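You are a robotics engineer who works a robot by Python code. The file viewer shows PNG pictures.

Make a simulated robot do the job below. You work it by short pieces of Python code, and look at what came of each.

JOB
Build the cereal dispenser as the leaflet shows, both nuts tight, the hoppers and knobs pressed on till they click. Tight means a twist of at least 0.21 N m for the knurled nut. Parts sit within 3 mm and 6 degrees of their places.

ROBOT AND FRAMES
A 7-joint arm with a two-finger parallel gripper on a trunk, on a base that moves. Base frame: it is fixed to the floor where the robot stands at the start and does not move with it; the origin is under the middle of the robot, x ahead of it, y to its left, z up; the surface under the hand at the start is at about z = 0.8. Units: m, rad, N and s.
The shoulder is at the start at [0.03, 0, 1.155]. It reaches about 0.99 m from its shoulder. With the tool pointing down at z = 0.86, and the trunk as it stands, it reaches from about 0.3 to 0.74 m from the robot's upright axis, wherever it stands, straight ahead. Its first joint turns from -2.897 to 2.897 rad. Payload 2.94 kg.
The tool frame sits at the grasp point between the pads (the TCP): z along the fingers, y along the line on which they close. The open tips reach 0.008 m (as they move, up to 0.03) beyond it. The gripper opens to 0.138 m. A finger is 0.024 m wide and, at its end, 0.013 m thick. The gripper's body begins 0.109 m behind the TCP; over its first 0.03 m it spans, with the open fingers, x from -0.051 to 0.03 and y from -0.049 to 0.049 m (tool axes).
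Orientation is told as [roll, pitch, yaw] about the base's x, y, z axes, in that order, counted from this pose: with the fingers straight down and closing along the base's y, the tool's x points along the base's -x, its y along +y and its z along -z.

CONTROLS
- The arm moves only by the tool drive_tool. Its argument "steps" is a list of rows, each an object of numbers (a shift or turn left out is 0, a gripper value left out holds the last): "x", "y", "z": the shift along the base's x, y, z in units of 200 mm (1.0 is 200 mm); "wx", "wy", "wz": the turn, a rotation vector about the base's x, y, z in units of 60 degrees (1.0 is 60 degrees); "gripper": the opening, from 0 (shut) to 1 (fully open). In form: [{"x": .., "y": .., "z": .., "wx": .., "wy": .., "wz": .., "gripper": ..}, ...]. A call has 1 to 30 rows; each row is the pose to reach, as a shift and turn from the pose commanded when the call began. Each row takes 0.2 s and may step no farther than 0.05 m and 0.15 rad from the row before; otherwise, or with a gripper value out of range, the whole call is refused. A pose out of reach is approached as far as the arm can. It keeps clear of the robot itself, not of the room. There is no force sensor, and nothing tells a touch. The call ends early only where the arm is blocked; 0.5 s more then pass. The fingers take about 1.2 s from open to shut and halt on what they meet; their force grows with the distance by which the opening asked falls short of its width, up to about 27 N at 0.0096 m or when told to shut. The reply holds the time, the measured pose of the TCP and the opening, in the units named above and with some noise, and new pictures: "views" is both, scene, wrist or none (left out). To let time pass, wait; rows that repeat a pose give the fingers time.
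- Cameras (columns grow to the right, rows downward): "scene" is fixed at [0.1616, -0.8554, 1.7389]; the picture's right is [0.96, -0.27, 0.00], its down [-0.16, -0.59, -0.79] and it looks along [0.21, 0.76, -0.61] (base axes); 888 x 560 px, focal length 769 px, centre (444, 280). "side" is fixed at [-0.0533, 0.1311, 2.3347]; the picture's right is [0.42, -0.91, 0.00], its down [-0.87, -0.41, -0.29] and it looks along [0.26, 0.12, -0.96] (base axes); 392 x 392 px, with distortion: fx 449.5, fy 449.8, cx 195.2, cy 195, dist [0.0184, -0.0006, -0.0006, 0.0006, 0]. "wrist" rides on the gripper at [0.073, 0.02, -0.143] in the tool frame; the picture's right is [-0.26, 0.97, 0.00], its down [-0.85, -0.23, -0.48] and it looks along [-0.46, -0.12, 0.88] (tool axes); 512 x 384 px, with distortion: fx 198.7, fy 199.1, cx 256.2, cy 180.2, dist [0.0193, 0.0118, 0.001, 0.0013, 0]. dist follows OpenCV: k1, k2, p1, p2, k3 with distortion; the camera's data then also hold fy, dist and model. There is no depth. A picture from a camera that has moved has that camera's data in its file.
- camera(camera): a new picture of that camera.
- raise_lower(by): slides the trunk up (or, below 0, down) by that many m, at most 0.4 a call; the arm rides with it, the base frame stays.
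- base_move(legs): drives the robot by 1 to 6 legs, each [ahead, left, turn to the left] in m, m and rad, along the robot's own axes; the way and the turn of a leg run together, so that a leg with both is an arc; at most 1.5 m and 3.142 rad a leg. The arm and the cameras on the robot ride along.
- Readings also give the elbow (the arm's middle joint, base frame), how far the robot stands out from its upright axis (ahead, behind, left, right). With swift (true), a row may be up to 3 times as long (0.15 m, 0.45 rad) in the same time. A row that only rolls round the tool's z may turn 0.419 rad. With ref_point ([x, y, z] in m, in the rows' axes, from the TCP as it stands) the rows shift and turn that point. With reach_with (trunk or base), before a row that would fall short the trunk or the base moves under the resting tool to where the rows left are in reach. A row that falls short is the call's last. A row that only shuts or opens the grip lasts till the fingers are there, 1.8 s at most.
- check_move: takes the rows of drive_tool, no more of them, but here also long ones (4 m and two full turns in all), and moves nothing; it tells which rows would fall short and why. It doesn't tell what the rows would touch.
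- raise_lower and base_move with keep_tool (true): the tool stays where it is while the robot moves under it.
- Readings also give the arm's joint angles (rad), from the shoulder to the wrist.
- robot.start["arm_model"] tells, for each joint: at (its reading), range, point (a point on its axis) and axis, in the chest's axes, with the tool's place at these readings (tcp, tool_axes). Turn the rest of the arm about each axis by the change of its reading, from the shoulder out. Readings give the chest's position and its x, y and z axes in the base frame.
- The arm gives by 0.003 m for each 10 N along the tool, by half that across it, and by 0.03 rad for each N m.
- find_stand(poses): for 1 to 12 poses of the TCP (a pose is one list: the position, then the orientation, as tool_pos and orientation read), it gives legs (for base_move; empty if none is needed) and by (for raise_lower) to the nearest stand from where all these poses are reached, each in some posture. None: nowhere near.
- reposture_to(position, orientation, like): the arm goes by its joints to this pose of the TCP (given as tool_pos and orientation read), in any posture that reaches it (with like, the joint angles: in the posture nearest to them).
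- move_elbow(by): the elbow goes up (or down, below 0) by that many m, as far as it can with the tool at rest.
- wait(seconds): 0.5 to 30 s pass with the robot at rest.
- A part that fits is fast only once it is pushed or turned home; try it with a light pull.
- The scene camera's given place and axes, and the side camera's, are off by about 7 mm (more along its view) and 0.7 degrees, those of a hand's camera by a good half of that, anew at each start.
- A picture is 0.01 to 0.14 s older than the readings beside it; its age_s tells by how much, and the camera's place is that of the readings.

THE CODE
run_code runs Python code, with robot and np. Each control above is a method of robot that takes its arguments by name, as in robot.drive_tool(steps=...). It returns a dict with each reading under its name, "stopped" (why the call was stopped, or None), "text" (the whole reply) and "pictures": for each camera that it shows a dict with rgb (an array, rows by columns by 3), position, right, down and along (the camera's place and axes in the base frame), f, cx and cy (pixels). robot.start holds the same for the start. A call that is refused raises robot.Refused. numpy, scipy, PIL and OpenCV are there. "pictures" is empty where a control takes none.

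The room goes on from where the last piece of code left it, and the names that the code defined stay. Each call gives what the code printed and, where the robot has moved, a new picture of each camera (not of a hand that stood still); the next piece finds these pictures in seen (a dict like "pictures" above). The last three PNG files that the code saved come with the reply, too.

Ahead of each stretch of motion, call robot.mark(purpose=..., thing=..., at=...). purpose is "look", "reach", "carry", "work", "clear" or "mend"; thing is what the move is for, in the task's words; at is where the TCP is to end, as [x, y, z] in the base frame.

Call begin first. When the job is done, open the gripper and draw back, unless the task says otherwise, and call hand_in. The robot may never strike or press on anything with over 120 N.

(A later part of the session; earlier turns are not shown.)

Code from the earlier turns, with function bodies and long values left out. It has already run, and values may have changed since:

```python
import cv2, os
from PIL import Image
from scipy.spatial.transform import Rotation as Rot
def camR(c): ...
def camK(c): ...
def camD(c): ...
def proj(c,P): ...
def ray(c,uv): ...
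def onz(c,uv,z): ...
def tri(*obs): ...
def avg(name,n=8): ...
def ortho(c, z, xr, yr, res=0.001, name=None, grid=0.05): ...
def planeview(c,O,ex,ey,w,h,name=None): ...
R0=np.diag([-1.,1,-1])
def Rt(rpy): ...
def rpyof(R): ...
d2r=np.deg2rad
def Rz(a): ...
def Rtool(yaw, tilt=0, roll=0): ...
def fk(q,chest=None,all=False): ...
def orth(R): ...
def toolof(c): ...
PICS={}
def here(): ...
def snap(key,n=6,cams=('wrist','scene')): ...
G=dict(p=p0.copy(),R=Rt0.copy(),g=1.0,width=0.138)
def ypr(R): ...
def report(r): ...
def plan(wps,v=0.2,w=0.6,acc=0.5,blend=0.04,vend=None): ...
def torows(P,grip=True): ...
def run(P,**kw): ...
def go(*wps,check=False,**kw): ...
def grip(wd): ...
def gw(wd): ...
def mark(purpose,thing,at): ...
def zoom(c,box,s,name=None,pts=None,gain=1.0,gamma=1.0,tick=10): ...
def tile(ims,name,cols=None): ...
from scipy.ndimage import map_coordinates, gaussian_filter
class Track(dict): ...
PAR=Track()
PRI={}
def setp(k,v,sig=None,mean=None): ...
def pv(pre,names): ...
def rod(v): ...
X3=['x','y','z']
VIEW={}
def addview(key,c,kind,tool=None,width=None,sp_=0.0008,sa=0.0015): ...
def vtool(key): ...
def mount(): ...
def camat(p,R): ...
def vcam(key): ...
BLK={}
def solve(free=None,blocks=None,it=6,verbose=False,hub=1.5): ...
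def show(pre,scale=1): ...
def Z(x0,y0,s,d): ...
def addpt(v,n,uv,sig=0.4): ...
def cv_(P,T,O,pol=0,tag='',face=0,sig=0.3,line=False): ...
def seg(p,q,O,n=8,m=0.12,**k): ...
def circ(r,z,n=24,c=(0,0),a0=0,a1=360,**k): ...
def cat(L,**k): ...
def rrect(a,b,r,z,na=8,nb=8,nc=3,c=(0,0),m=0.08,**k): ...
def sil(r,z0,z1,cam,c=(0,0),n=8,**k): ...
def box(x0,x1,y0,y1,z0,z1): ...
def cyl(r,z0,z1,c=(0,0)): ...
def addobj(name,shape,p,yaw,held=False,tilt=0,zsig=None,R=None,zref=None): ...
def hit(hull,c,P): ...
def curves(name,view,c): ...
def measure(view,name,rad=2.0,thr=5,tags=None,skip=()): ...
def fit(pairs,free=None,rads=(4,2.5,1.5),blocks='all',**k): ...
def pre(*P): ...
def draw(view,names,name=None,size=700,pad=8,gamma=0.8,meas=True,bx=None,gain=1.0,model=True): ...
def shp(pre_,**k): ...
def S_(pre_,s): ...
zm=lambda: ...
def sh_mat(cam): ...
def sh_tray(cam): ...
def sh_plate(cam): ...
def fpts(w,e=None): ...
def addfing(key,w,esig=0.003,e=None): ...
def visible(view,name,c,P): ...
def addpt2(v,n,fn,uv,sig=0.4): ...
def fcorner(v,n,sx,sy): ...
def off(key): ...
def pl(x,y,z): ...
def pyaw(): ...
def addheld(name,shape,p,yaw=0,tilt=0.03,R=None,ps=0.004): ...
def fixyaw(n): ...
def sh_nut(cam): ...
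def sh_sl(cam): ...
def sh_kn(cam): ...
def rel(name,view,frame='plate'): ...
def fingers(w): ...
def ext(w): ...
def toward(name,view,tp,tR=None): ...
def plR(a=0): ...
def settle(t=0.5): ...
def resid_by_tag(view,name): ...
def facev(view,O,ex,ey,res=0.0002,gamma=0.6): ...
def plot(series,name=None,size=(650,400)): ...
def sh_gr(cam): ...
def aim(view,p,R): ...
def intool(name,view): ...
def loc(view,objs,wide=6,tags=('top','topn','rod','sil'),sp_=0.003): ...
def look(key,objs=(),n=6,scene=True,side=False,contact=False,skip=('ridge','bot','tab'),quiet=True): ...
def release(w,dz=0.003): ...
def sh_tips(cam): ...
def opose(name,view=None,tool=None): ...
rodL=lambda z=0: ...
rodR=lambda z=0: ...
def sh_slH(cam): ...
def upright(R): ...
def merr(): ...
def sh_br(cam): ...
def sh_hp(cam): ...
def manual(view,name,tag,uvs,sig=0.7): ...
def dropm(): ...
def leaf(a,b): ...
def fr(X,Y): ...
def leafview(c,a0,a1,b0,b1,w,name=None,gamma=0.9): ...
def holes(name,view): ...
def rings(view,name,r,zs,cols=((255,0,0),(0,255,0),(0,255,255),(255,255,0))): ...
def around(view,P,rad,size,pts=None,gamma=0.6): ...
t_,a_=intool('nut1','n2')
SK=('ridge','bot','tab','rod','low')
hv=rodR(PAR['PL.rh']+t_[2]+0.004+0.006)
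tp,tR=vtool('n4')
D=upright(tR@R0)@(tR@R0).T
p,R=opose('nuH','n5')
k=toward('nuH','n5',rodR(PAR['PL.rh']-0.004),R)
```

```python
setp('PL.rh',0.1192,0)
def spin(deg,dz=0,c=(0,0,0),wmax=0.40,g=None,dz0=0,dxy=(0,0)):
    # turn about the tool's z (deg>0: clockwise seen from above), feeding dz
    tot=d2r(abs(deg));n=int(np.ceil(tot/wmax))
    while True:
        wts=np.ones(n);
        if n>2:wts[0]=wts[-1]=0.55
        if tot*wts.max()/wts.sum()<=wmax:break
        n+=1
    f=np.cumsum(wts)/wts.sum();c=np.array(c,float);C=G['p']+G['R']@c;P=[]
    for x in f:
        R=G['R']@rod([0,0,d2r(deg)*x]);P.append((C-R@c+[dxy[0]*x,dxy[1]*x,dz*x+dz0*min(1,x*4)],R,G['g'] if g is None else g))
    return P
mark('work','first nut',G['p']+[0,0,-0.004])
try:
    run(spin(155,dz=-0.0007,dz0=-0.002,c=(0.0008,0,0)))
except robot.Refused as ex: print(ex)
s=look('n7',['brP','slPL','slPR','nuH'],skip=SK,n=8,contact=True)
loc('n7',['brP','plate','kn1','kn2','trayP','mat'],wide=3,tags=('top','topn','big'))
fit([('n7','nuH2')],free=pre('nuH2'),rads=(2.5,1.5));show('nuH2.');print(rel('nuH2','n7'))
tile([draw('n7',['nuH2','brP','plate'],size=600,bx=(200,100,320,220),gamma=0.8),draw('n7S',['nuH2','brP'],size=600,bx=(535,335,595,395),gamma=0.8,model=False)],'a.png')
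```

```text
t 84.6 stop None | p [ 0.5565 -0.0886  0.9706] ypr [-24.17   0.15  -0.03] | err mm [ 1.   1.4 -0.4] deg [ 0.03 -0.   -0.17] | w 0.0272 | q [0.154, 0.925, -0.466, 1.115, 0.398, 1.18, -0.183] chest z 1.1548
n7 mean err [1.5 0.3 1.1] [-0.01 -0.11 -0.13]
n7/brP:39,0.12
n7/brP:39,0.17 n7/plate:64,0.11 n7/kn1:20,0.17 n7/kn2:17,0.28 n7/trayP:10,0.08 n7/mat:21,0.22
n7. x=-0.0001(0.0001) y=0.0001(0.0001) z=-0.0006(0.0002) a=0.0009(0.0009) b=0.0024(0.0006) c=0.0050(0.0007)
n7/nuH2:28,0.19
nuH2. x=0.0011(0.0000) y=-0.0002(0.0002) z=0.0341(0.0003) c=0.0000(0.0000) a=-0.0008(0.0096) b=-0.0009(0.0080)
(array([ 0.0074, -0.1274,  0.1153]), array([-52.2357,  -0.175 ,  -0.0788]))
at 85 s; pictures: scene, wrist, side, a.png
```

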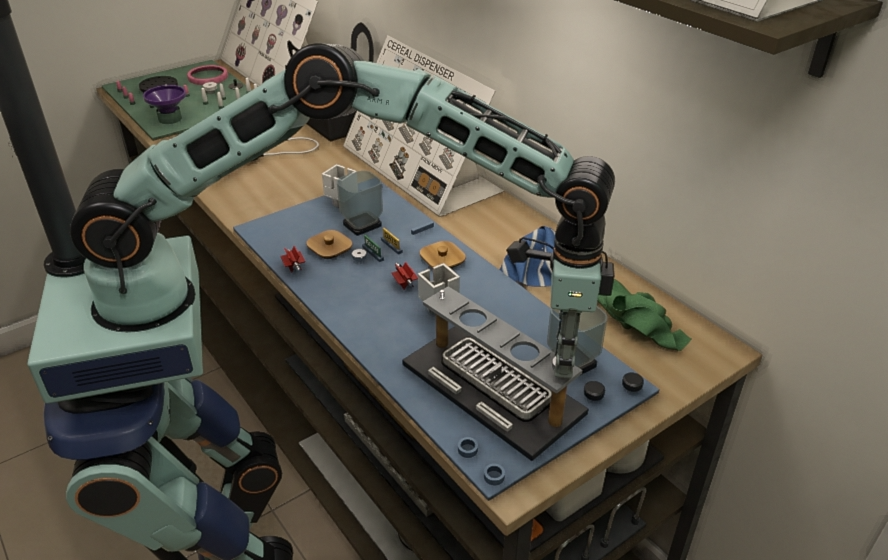

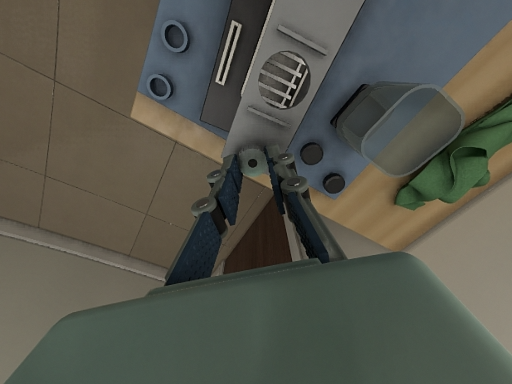

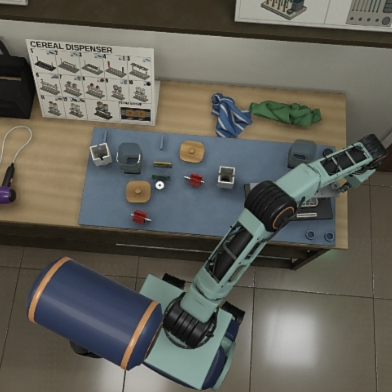

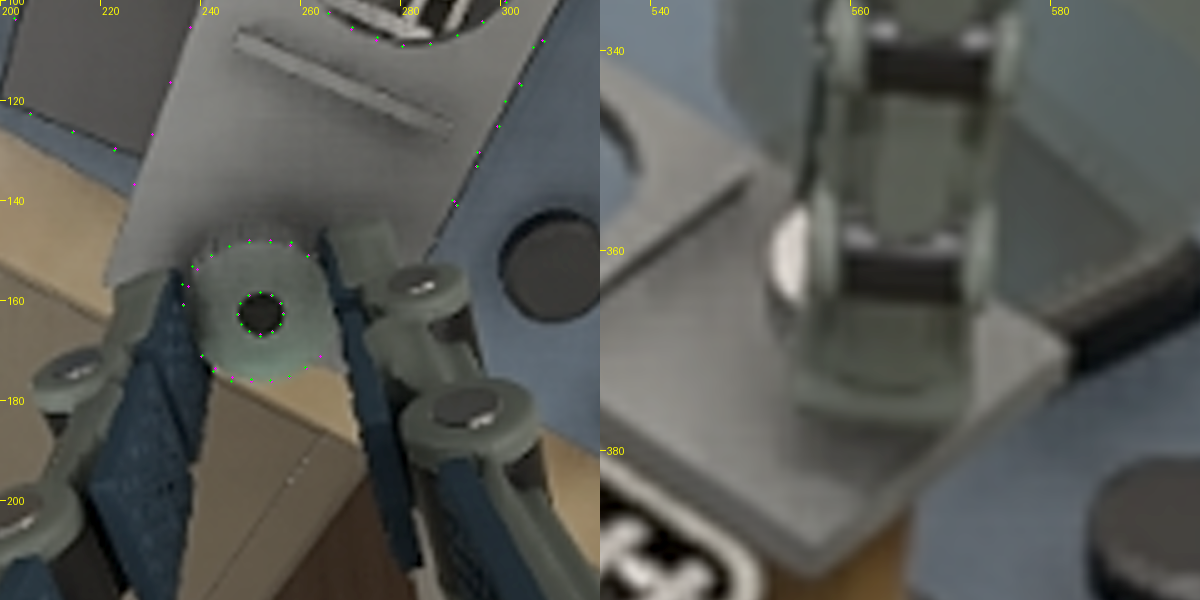

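```python
def nutlook(key,held='nuH2',contact=True,pic=True):
    s=look(key,['brP','slPL','slPR'],skip=SK,n=8,contact=contact)
    loc(key,['brP','plate','kn1','kn2','trayP','mat'],wide=3,tags=('top','topn','big'))
    n='nu_'+key;addheld(n,'nut',pv(held+'.',X3),tilt=0.005);fixyaw(n);PRI[n+'.z']=(PAR[held+'.z'],0.001)
    fit([(key,n)],free=pre(n),rads=(2.5,1.5));show(n+'.');print(rel(n,key))
    tp,tR=vtool(key);print('true-cmd',((tp-G['p'])*1000).round(1))
    BLK.pop('e:%s:%s'%(key,n),None)
    if pic:tile([draw(key,[n,'brP','plate'],size=500,bx=(200,100,320,220),gamma=0.8),around(key+'S',G['p']-[0,0,0.03],25,500,gamma=0.8)],'a.png')
    return n
run(spin(170,dz=-0.0008,dz0=-0.0015,c=(0.0008,0,0)))
nutlook('n8')
```

```text
t 86.7 stop None | p [ 0.5554 -0.0874  0.97  ] ypr [165.97  -0.22   0.09] | err mm [1.4 2.1 1.3] deg [-0.03 -0.06 -0.03] | w 0.0272 | q [-0.065, 1.084, -0.976, 1.129, 0.855, 1.318, 2.569] chest z 1.1553
n8 mean err [0.7 0.6 1.2] [-0.03  0.02 -0.05]
n8/brP:10,0.53
n8/brP:12,0.20 n8/plate:58,0.20 n8/kn1:16,0.12 n8/kn2:19,0.09 n8/trayP:10,0.10 n8/mat:42,0.39
n8. x=0.0016(0.0002) y=-0.0006(0.0001) z=-0.0000(0.0002) a=0.0009(0.0008) b=-0.0003(0.0009) c=0.0007(0.0005)
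n8/nu_n8:29,0.09
nu_n8. x=0.0011(0.0004) y=-0.0001(0.0002) z=0.0342(0.0008) c=0.0000(0.0000) a=-0.0001(0.0050) b=0.0001(0.0049)
(array([ 0.0085, -0.1284,  0.1137]), array([137.5968,   0.1437,   0.0616]))
true-cmd [2.2 0.  1.2]
at 87 s; pictures: scene, wrist, side, a.png
```

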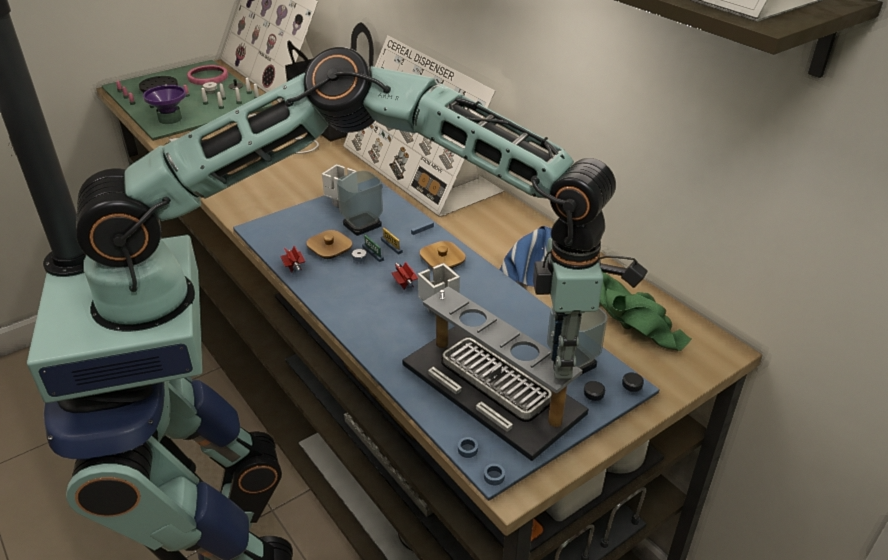

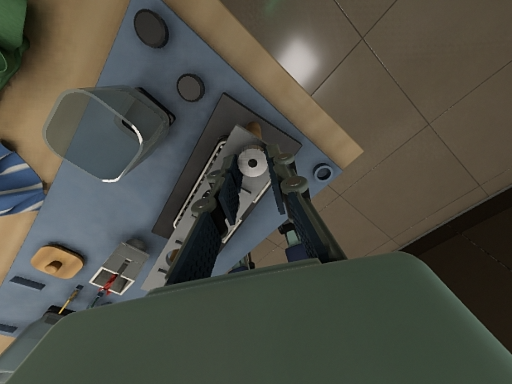

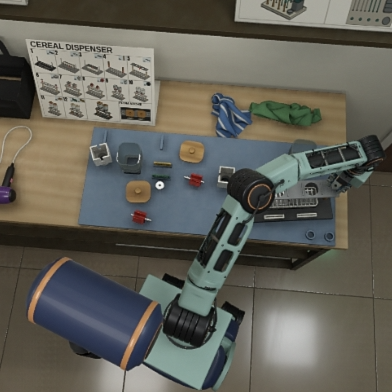

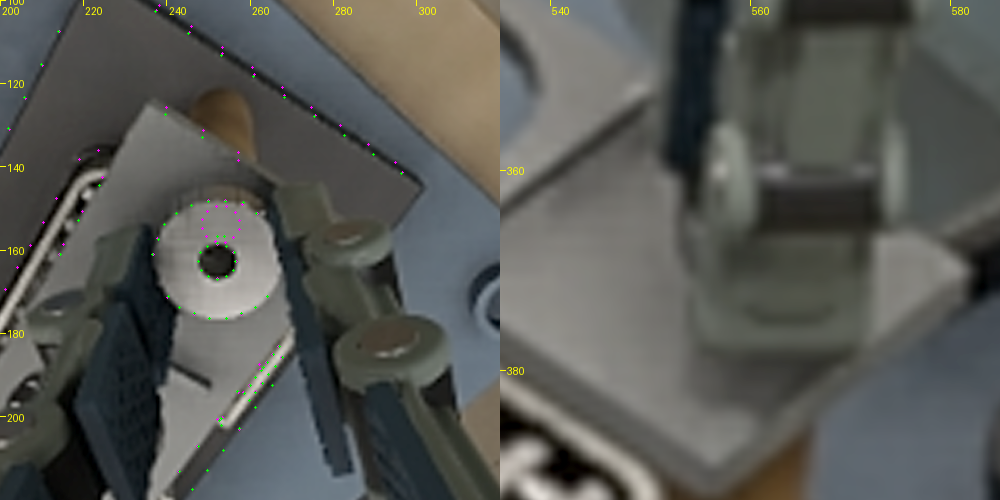

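```python
def rewind(deg,dz=0,c=(0.0008,0,0),w=0.04):
    P=[(G['p'],G['R'],gw(w))]+spin(-deg,dz=dz,c=c,g=gw(w))
    return run(P)
mark('work','first nut',G['p'])
rewind(325,dz=0.0008)
nutlook('n9',contact=False)
```

```text
t 91.0 stop None | p [ 0.5557 -0.0873  0.9694] ypr [130.91  -0.33   0.  ] | err mm [ 1.4  1.8 -0.1] deg [-0.13 -0.08 -0.09] | w 0.0401 | q [0.44, 0.88, 0.091, 1.126, -0.082, 1.136, -2.632] chest z 1.1543
n9 mean err [ 0.9 -0.1  0.2] [-0.13  0.03 -0.08]
n9/brP:59,0.13
n9/brP:57,0.11 n9/plate:57,0.12 n9/kn1:20,0.10 n9/kn2:20,0.14 n9/mat:19,0.22
n9. x=0.0015(0.0001) y=-0.0009(0.0001) z=0.0001(0.0002) a=-0.0001(0.0009) b=0.0010(0.0007) c=0.0005(0.0006)
n9/nu_n9:35,0.18
nu_n9. x=0.0007(0.0003) y=-0.0003(0.0002) z=0.0351(0.0008) c=0.0000(0.0000) a=0.0002(0.0050) b=0.0009(0.0049)
(array([ 0.0076, -0.129 ,  0.1125]), array([102.5651,   0.2731,   0.1439]))
true-cmd [ 2.  -0.9  0.2]
at 91 s; pictures: scene, wrist, side, a.png
```

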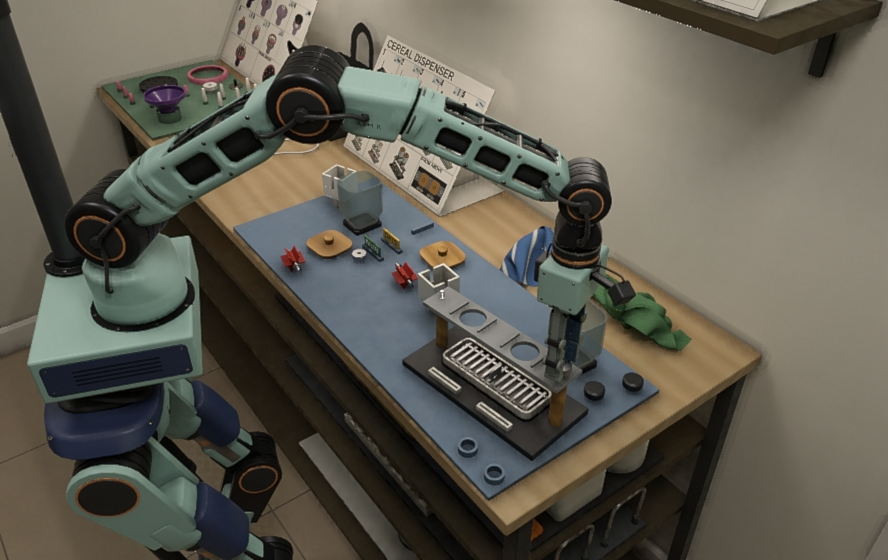

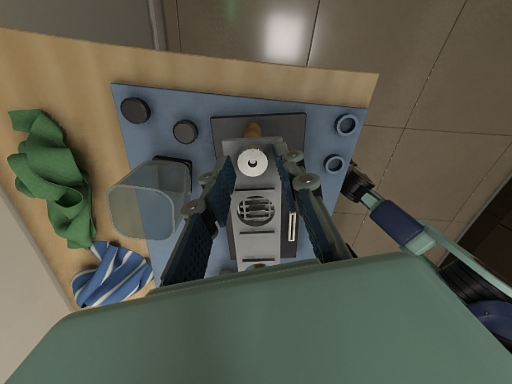

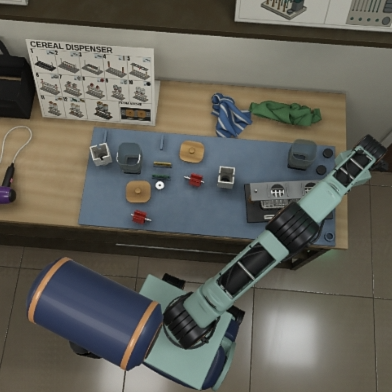

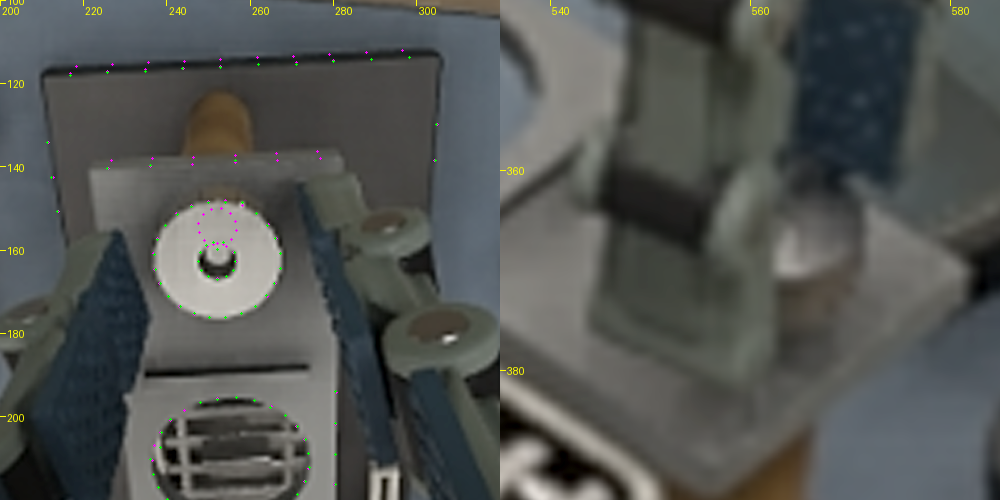

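```python
def nutz(view,rodf,z0,name=None):
    n=name or 'nz_'+view;addobj(n,'nut',rodf(z0),0,zsig=0.005);fixyaw(n)
    for a in 'xy':PRI[n+'.'+a]=(PAR[n+'.'+a],0)
    prs=[(view,n)];fit(prs,free=pre(n),rads=(2.5,1.5),tags=('top',),blocks=None)
    for v,o in prs:BLK.pop('e:%s:%s'%(v,o),None)
    z=PAR[n+'.z']-pl(0,0,0)[2];print('nut base z %.4f top %.4f'%(z,z+PAR['NUT.h']));return z
for v in['n6','n7','n8','n9']:nutz(v,rodR,0.115)
def stroke(deg,dz,c=(0.0008,0,0)):
    return run([(G['p'],G['R'],0.)]+spin(deg,dz=dz,c=c,g=0.))
mark('work','first nut',G['p']+[0,0,-0.002])
stroke(325,-0.0025)
nutlook('n10');nutz('n10',rodR,0.111)
```

```text
Traceback (most recent call last):
  File "code62", line 8, in <module>
    for v in['n6','n7','n8','n9']:nutz(v,rodR,0.115)
                                  ~~~~^^^^^^^^^^^^^^
  File "code62", line 5, in nutz
    prs=[(view,n)];fit(prs,free=pre(n),rads=(2.5,1.5),tags=('top',),blocks=None)
                   ~~~^^^^^^^^^^^^^^^^^^^^^^^^^^^^^^^^^^^^^^^^^^^^^^^^^^^^^^^^^^
  File "code11", line 100, in fit
    solve(free,None if blocks=='all' else ['e:%s:%s'%p for p in pairs if 'e:%s:%s'%p in BLK],it=4,hub=1.5 if rad<2 else 3)
    ~~~~~^^^^^^^^^^^^^^^^^^^^^^^^^^^^^^^^^^^^^^^^^^^^^^^^^^^^^^^^^^^^^^^^^^^^^^^^^^^^^^^^^^^^^^^^^^^^^^^^^^^^^^^^^^^^^^^^^
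  File "code10", line 60, in solve
    if np.abs(d).max()<2e-6:break
       ~~~~~~~~~~~~~^^
ValueError: zero-size array to reduction operation maximum which has no identity
at 91 s; pictures: none, as the robot has not moved
```

```python
for v in['n6','n7']:VIEW[v]['objs']=['brP','slPL','slPR']
for v in['n6','n7','n8','n9']:nutz(v,rodR,0.115)
def stroke(deg,dz,c=(0.0008,0,0)):
    return run([(G['p'],G['R'],0.)]+spin(deg,dz=dz,c=c,g=0.))
mark('work','first nut',G['p']+[0,0,-0.002])
stroke(325,-0.0025)
nutlook('n10');nutz('n10',rodR,0.111)
```

```text
n6/nz_n6:16,0.10
nut base z 0.1182 top 0.1321
n7/nz_n7:15,0.61
nut base z 0.1139 top 0.1278
n8/nz_n8:17,0.11
nut base z 0.1124 top 0.1263
n9/nz_n9:24,0.27
nut base z 0.1102 top 0.1241
t 95.3 stop None | p [ 0.5548 -0.087   0.9684] ypr [165.64  -0.37  -0.06] | err mm [0.8 2.5 1.4] deg [ 0.09 -0.24 -0.36] | w 0.0278 | q [-0.07, 1.096, -0.997, 1.129, 0.88, 1.323, 2.564] chest z 1.1554
n10 mean err [0.7 0.7 1.6] [ 0.06 -0.2  -0.37]
n10/brP:10,0.49
n10/brP:12,0.21 n10/plate:62,0.19 n10/kn1:16,0.07 n10/kn2:20,0.18 n10/trayP:10,0.12 n10/mat:42,0.36
n10. x=0.0017(0.0002) y=-0.0011(0.0001) z=-0.0003(0.0002) a=0.0009(0.0008) b=-0.0006(0.0009) c=0.0026(0.0005)
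n10/nu_n10:28,0.16
nu_n10. x=0.0008(0.0004) y=0.0002(0.0002) z=0.0349(0.0008) c=0.0000(0.0000) a=0.0001(0.0050) b=0.0012(0.0049)
(array([ 0.0081, -0.129 ,  0.1113]), array([137.3898,   0.4204,  -0.0769]))
true-cmd [ 2.4 -0.4  1.3]
n10/nz_n10:17,0.26
nut base z 0.1096 top 0.1235
at 95 s; pictures: scene, wrist, side, a.png
```

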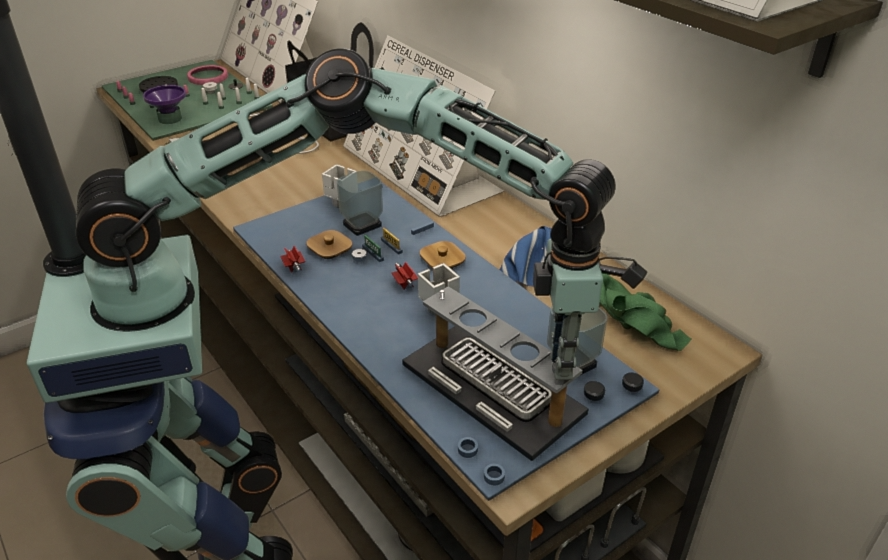

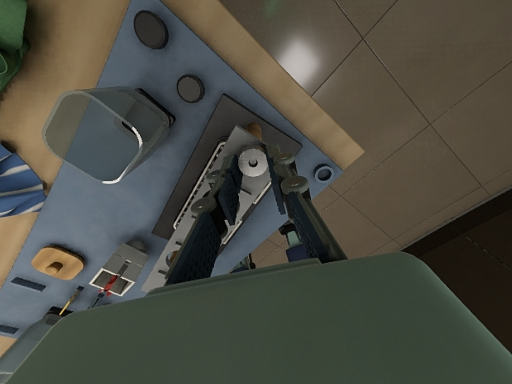

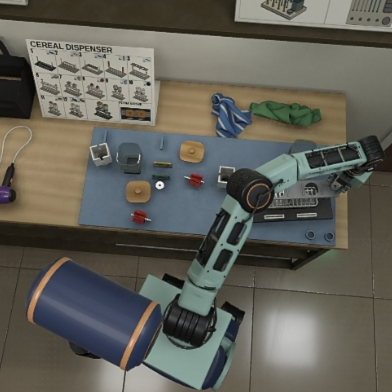

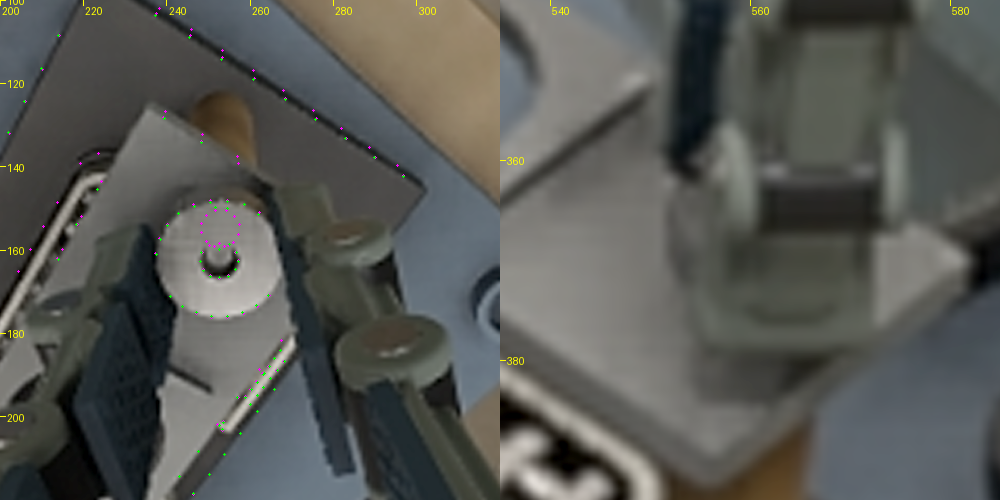

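```python
import io,contextlib
def quiet(f,*a,**k):
    with contextlib.redirect_stdout(io.StringIO()):return f(*a,**k)
def yawerr():
    r=G['last'];pc,Rc=here();ch=(np.array(r['chest position']),orth(np.array(r['chest axes']).T));pf,Rf=fk(r['joint angles'],ch)
    return np.array([np.rad2deg(Rot.from_matrix(orth(R)@G['R'].T).as_rotvec())[2] for R in(Rc,Rt(r['orientation']),Rf)])
def stroke(deg,dz,c=(0.0008,0,0),w=0.0235):
    return run([(G['p'],G['R'],gw(w))]+spin(deg,dz=dz,c=c,g=gw(w)))
def nutstate(key,rodf,z0):
    n=quiet(nutlook,key,pic=False);z=quiet(nutz,key,rodf,z0);tp,tR=vtool(key)
    print(key,'t',G['last']['time_s'],'w',G['width'],'q7',G['q'][6],'yawerr',yawerr().round(2),'true-cmd',((tp-G['p'])*1000).round(1),'inhand',pv(n+'.',X3),'rel',rel(n,key)[0],'z on axis %.4f'%z,'view fix',(pv(key+'.',X3)*1000).round(1),np.rad2deg(PAR[key+'.c']).round(2))
    return z
z=0.1096
for i in range(3):
    mark('work','first nut',G['p']+[0,0,-0.0013])
    r=quiet(rewind,325,dz=0.0008 if i==0 else 0);
    if r['stopped']:print(r['text']);break
    r=quiet(stroke,325,-0.0013)
    z=nutstate('n%d'%(11+i),rodR,z-0.0013)
    if r['stopped']:print(r['text']);break
    if yawerr().mean()>0.25:break
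```

```text
n11 t 103.6 w 0.028 q7 2.557 yawerr [-0.16 -0.07 -0.13] true-cmd [ 2.1 -0.4  0. ] inhand [0.0011 0.0002 0.0347] rel [ 0.008  -0.1291  0.1098] z on axis 0.1085 view fix [ 1.  -1.4 -0.8] 0.18
n12 t 111.9 w 0.0271 q7 2.559 yawerr [-0.3  -0.24 -0.16] true-cmd [ 3.6 -0.5  0.7] inhand [-0.0003  0.0002  0.0346] rel [ 0.0083 -0.1289  0.1092] z on axis 0.1074 view fix [ 1.6 -0.6 -0. ] 0.07
n13 t 119.9 w 0.0271 q7 2.559 yawerr [-0.11  0.04  0.  ] true-cmd [ 2.8 -0.5  0.6] inhand [0.0004 0.0002 0.0346] rel [ 0.0081 -0.1289  0.1078] z on axis 0.1061 view fix [ 1.6 -1.7 -0.6] 0.04
at 120 s; pictures: scene, wrist, side
```

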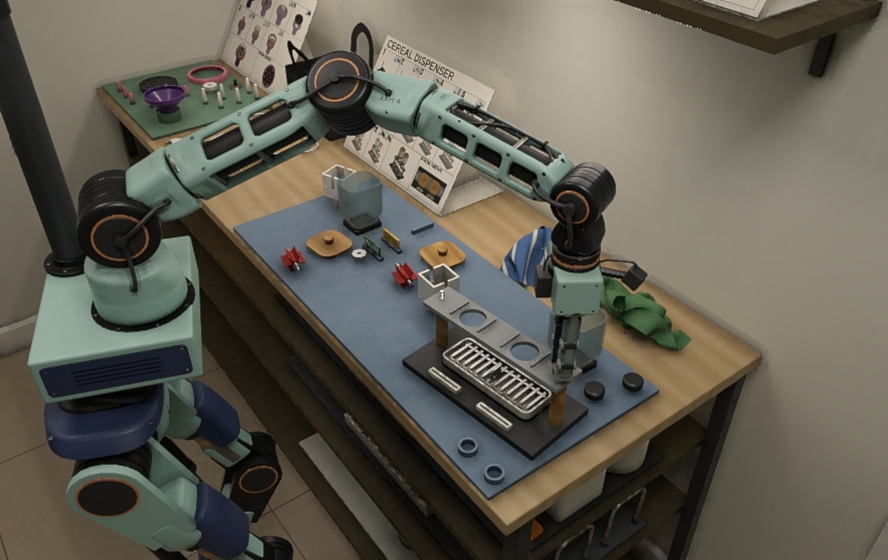

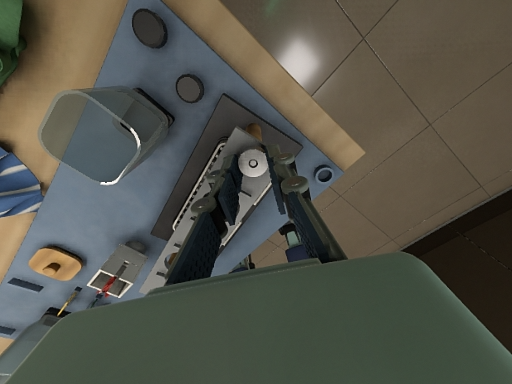

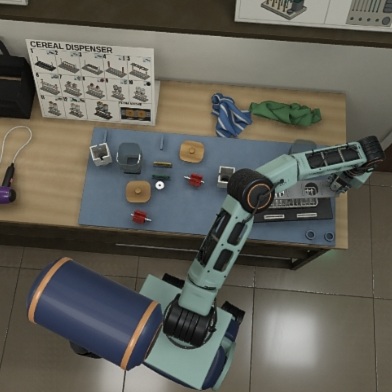

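```python
for i in range(4):
    mark('work','first nut',G['p']+[0,0,-0.0012])
    r=quiet(rewind,325);
    if r['stopped']:print(r['text']);break
    r=quiet(stroke,325,-0.0012,w=0.023)
    z0=z;z=nutstate('n%d'%(14+i),rodR,z-0.0012)
    if r['stopped']:print(r['text']);break
    if yawerr().mean()>0.2 or z0-z<0.0004:break
key='n%d'%(14+i)
tile([draw(key,['brP','plate'],size=600,bx=(200,100,320,220),gamma=0.8),around(key+'S',G['p']-[0,0,0.03],25,600,gamma=0.8)],'a.png')
```

```text
n14 t 128.2 w 0.0282 q7 2.564 yawerr [-0.05 -0.01 -0.05] true-cmd [ 2.  -0.1  0.3] inhand [0.001  0.0001 0.0345] rel [ 0.0079 -0.1285  0.1064] z on axis 0.1057 view fix [ 1.8 -1.9 -0.7] 0.09
n15 t 136.4 w 0.028 q7 2.555 yawerr [0.08 0.04 0.07] true-cmd [ 2.3 -0.3  0.5] inhand [ 0.0004 -0.      0.0341] rel [ 0.0078 -0.1282  0.1059] z on axis 0.1057 view fix [ 1.5 -1.4 -1.2] 0.08
at 136 s; pictures: scene, wrist, side, a.png
```

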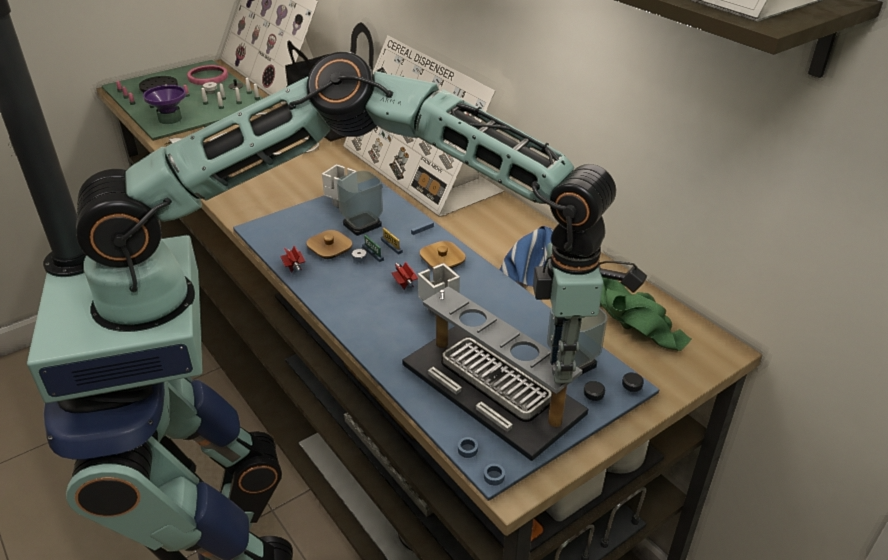

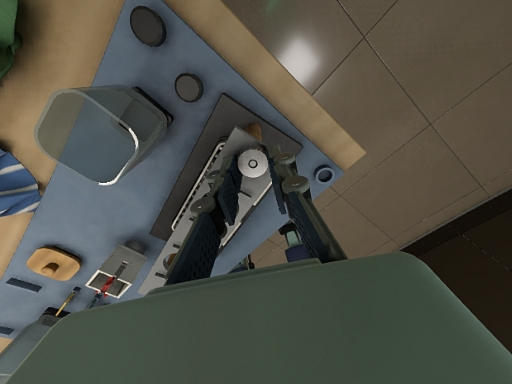

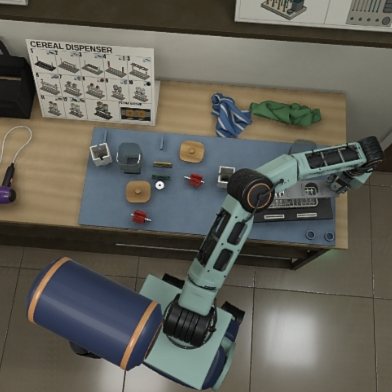

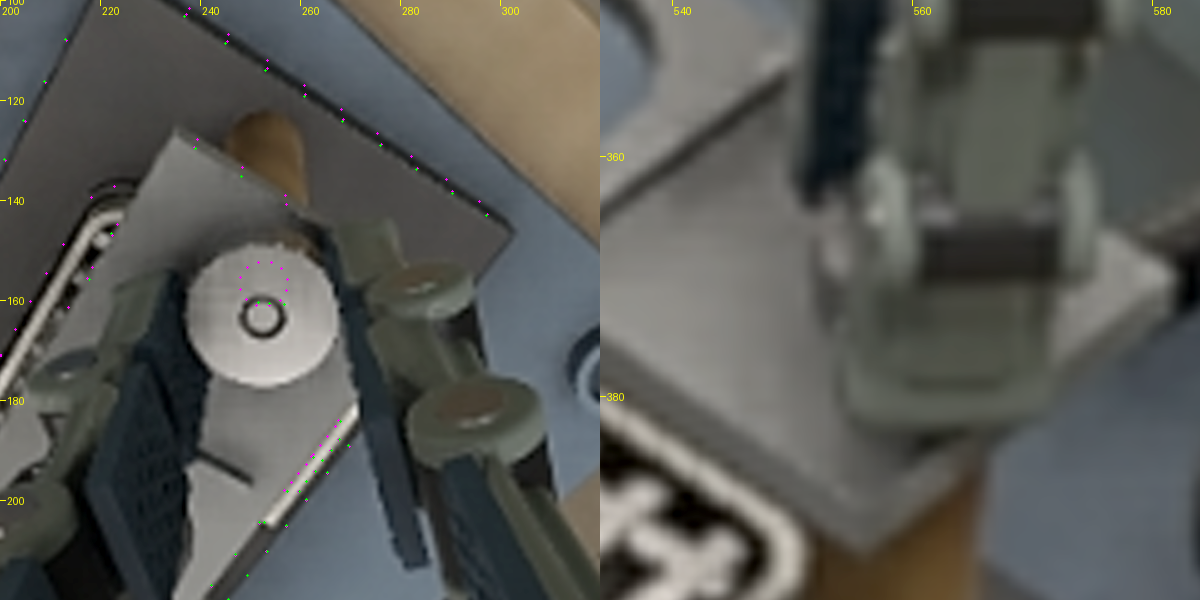

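```python
ims=[zoom(VIEW[v]['c'],(234,144,272,182),8,None,gamma=1.0,tick=0) for v in['n8','n10','n11','n12','n13','n14','n15','n9']]
tile(ims,'a.png',4)
for v in['n10','n11','n12','n13','n14','n15']:print(v,PICS[v]['q'],(PICS[v]['est']['cmd'][0]),vtool(v)[0])
```

```text
n10 [-0.07, 1.096, -0.997, 1.129, 0.88, 1.323, 2.564] [ 0.554  -0.0895  0.967 ] [ 0.5564 -0.0899  0.9683]
n11 [-0.073, 1.093, -0.997, 1.136, 0.881, 1.319, 2.557] [ 0.554  -0.0895  0.9665] [ 0.5561 -0.0899  0.9665]
n12 [-0.073, 1.1, -1.0, 1.131, 0.885, 1.319, 2.559] [ 0.554  -0.0895  0.9652] [ 0.5576 -0.09    0.9658]
n13 [-0.07, 1.096, -0.991, 1.131, 0.878, 1.319, 2.559] [ 0.554  -0.0895  0.9639] [ 0.5568 -0.0899  0.9645]
n14 [-0.068, 1.093, -0.984, 1.131, 0.866, 1.318, 2.564] [ 0.554  -0.0895  0.9627] [ 0.556  -0.0896  0.963 ]
n15 [-0.07, 1.107, -0.998, 1.127, 0.888, 1.323, 2.555] [ 0.554  -0.0895  0.9615] [ 0.5563 -0.0898  0.962 ]
at 136 s; pictures: a.png
```

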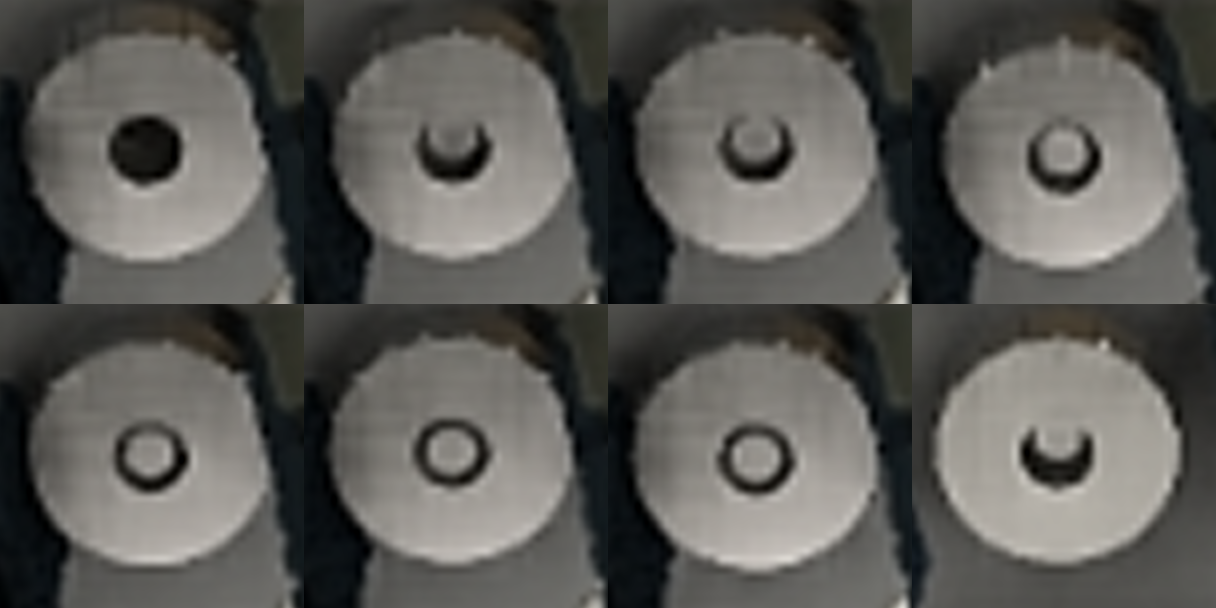

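```python
from scipy.optimize import least_squares
def tipdepth(view,n=None):
    c=vcam(view);n=n or 'nu_'+view;p,R=opose(n,view);top=p+R[:,2]*PAR['NUT.h'];u0,v0=proj(c,top)
    g=c['rgb'].astype(float).mean(2);U,V=np.meshgrid(np.arange(int(u0)-8,int(u0)+10),np.arange(int(v0)-8,int(v0)+10));obs=g[V,U]
    sub=(np.arange(4)-1.5)/4;UU=(U[:,None,:,None]+sub[None,None,None,:]+0*sub[None,:,None,None]).reshape(72,72);VV=(V[:,None,:,None]+sub[None,:,None,None]+0*sub[None,None,None,:]).reshape(72,72)
    d=ray(c,np.c_[UU.ravel(),VV.ravel()]);o=R.T@(c['position']-top);d=d@R
    def at(z):t=(z-o[2])/d[:,2];return (o+d*t[:,None])[:,:2]*1000
    def model(x):
        cx,cy,dep,rt,rh,b0,bx,by,bt,bd,sg=x;A=at(0)-[cx,cy];B=at(dep/1000)-[cx,cy]
        sm=lambda t:1/(1+np.exp(np.clip(-t/0.12,-40,40)));hole=sm(rh-np.linalg.norm(A,axis=1));tip=sm(rt-np.linalg.norm(B,axis=1))*(hole if dep<0 else 1)
        im=(b0+bx*A[:,0]+by*A[:,1])*(1-hole)+bd*hole;im=im*(1-tip)+bt*tip
        return gaussian_filter(im.reshape(72,72),abs(sg)*4).reshape(18,4,18,4).mean((1,3))
    r=least_squares(lambda x:np.r_[(model(x)-obs).ravel(),(x[3]-2.9)*100,(x[4]-4.2)*30],[0,0,-1,2.9,4.2,obs[0].mean(),0,0,obs[0].mean(),25,0.4],x_scale=[1,1,1,1,1,30,3,3,30,30,.2])
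    return r.x[2]
print({v:round(tipdepth(v),2) for v in['n9','n10','n11','n12','n13','n14','n15']})
```

```text
{'n9': np.float64(-4.99), 'n10': np.float64(-3.96), 'n11': np.float64(-2.97), 'n12': np.float64(-2.26), 'n13': np.float64(-1.14), 'n14': np.float64(-0.45), 'n15': np.float64(-0.58)}
at 136 s; pictures: none, as the robot has not moved
```

```python
mark('work','first nut',G['p'])
run([(G['p'],G['R'],0.)]+spin(20,c=(0.0008,0,0),g=0.,wmax=0.12))
nutstate('n16',rodR,0.1057);print(tipdepth('n16'),G['last']['text'])
```

```text
t 137.9 stop None | p [ 0.5567 -0.0874  0.9627] ypr [146.79   0.01  -0.22] | err mm [2.6 1.8 1.2] deg [0.3  0.01 0.79] | w 0.0273 | q [-0.08, 1.124, -1.035, 1.127, 0.923, 1.339, 2.876] chest z 1.1562
n16 t 137.9 w 0.0273 q7 2.876 yawerr [0.79 0.85 0.85] true-cmd [ 2.4 -0.6  0.7] inhand [ 0.    -0.     0.034] rel [ 0.0077 -0.1282  0.1062] z on axis 0.1057 view fix [ 1.  -1.3 -1. ] 0.12
-0.6483963915732525 time_s: 137.9
tool_pos: [0.5549, -0.088, 0.9633]
orientation: [-0.002, -0.001, 2.563]
grip_width: 0.0273
joint angles: [-0.08, 1.124, -1.035, 1.127, 0.923, 1.339, 2.876]
elbow: [0.3072, 0.1468, 1.2954]
joints allow a turn about the tool's z of: [0.175, -6.283]
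trunk travel left (down, up): [-0.375, 0.079]
robot x, y, heading: [-0.0601, 0.156, 0.002]
stands out: [0.685, 0.283, 0.283, 0.321]
chest position: [-0.0585, 0.1522, 1.1562]
chest axes: [[1.0, 0.0, 0.0], [0.0, 1.0, 0.0], [0.0, 0.0, 1.0]]
at 138 s; pictures: scene, wrist, side
```

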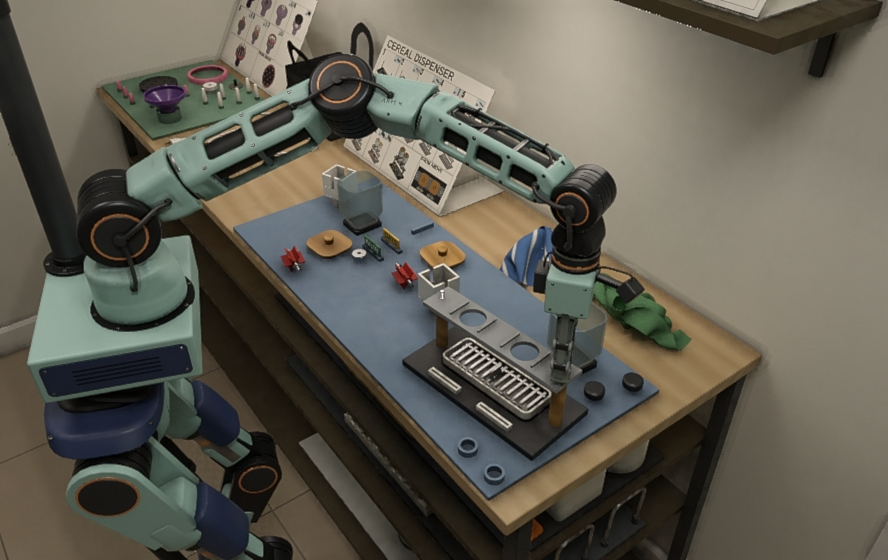

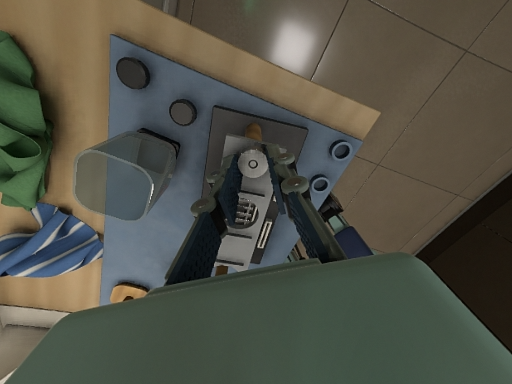

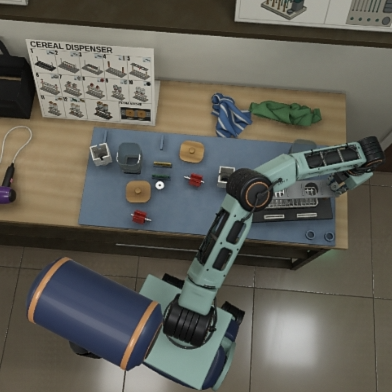

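```python
y0=yawerr();mark('clear','first nut',G['p']+[0,0,0.04])
grip(0.045);y1=yawerr();print(y0,y1,'torque',np.deg2rad((y0-y1).mean())/0.03)
nutstate('n17',rodR,0.1057)
tile([ortho(vcam(v),0.820,(0.17,0.57),(0.30,0.62),0.0006,grid=0.02) for v in['w1','t2','l1']],'a.png')
```

```text
t 138.4 stop None | p [ 0.5554 -0.0868  0.9617] ypr [146.26  -0.03  -0.2 ] | err mm [1.2 2.4 0.3] deg [ 0.27 -0.01  0.26] | w 0.0451 | q [-0.08, 1.124, -1.035, 1.127, 0.925, 1.34, 2.885] chest z 1.1562
[0.7878 0.8492 0.8466] [0.2607 0.2763 0.3048] torque 0.318367797188201
n17 t 138.4 w 0.0451 q7 2.885 yawerr [0.26 0.28 0.3 ] true-cmd [ 2.3 -0.6  0.5] inhand [ 0.     -0.0001  0.0341] rel [ 0.0077 -0.1281  0.1059] z on axis 0.1056 view fix [ 1.3 -1.7 -0.9] -0.01
at 138 s; pictures: scene, wrist, side, a.png
```

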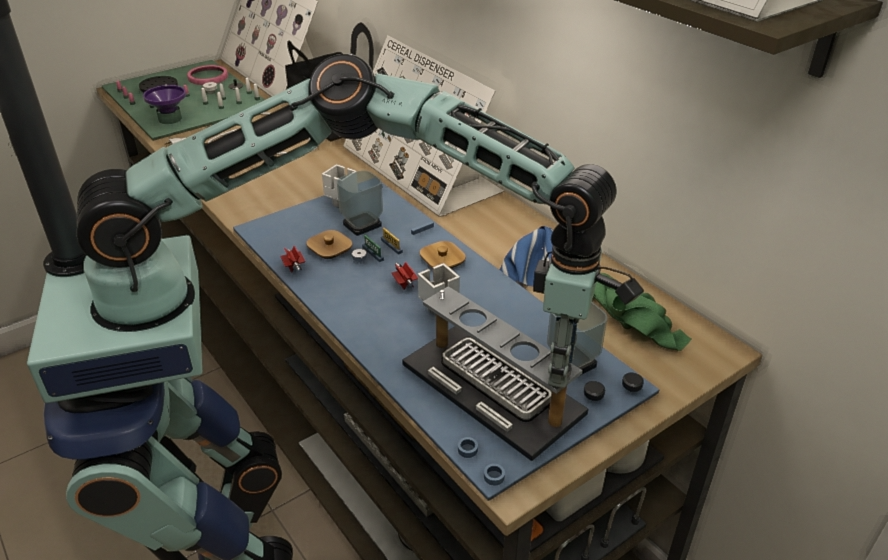

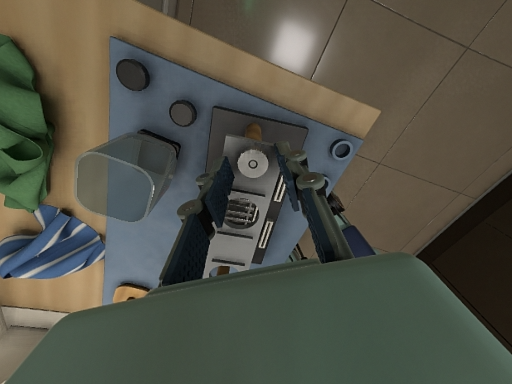

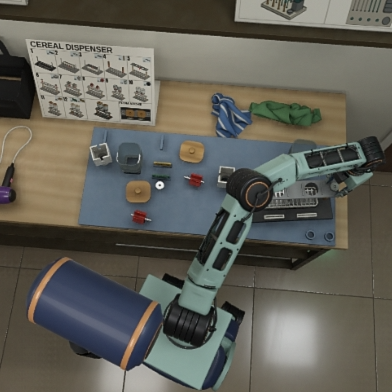

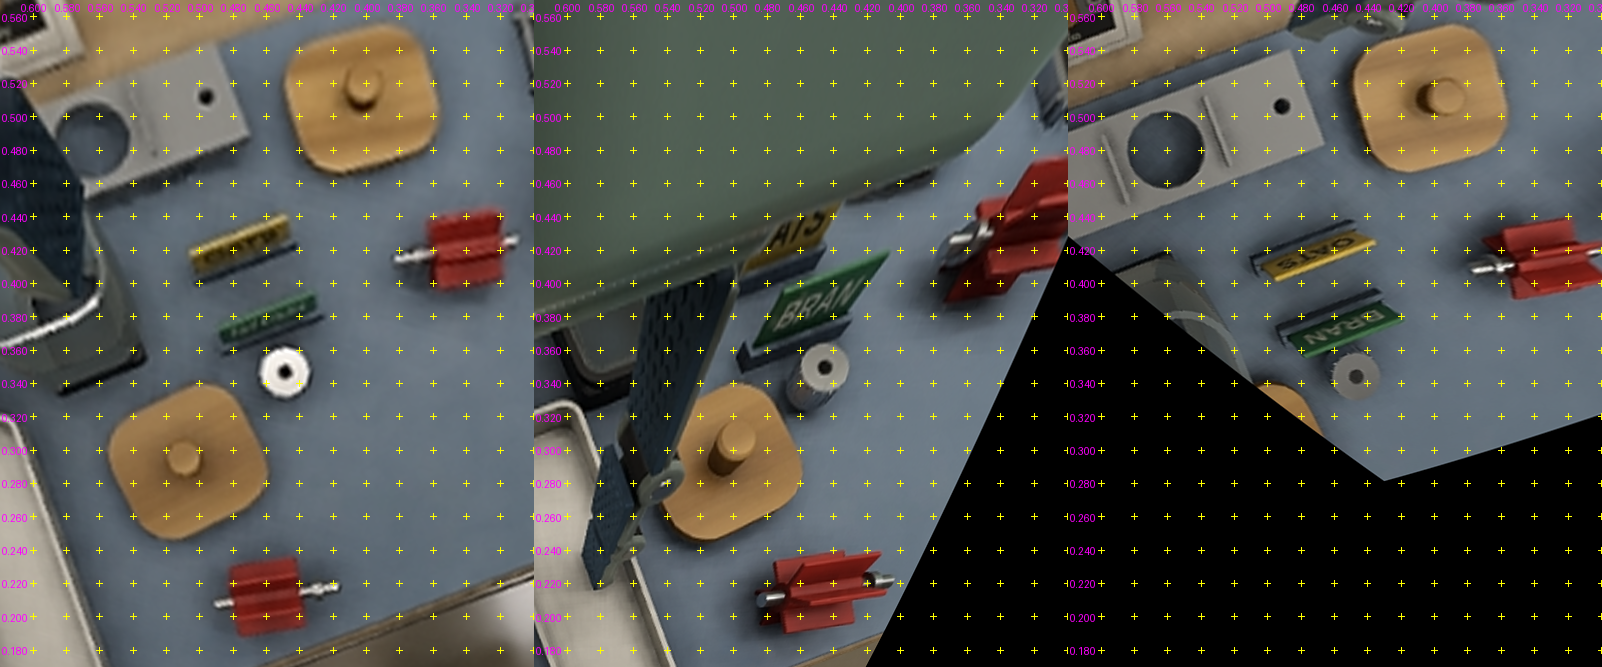

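```python
def polar(view,n=None,r0=0.005,r1=0.0165,dz=0):
    c=vcam(view);p,R=opose(n or 'nu_'+view,view);a=np.linspace(0,2*np.pi,720,endpoint=False);r=np.linspace(r1,r0,90);A,Rr=np.meshgrid(a,r)
    P=np.stack([Rr*np.cos(A),Rr*np.sin(A),0*A+PAR['NUT.h']+dz],-1)@R.T+p;uv=proj(c,P).astype(np.float32);return cv2.remap(c['rgb'],uv[...,0],uv[...,1],cv2.INTER_CUBIC)
ims=[zoom(VIEW[v]['c'],(232,140,274,182),11,None,gamma=1.0,tick=0) for v in['n15','n16','n17']]
tile(ims,'a.png')
tile([Image.fromarray(polar(v)).resize((1440,130)) for v in['n14','n15','n16','n17']],'b.png',1)
```

```text
at 138 s; pictures: a.png, b.png
```

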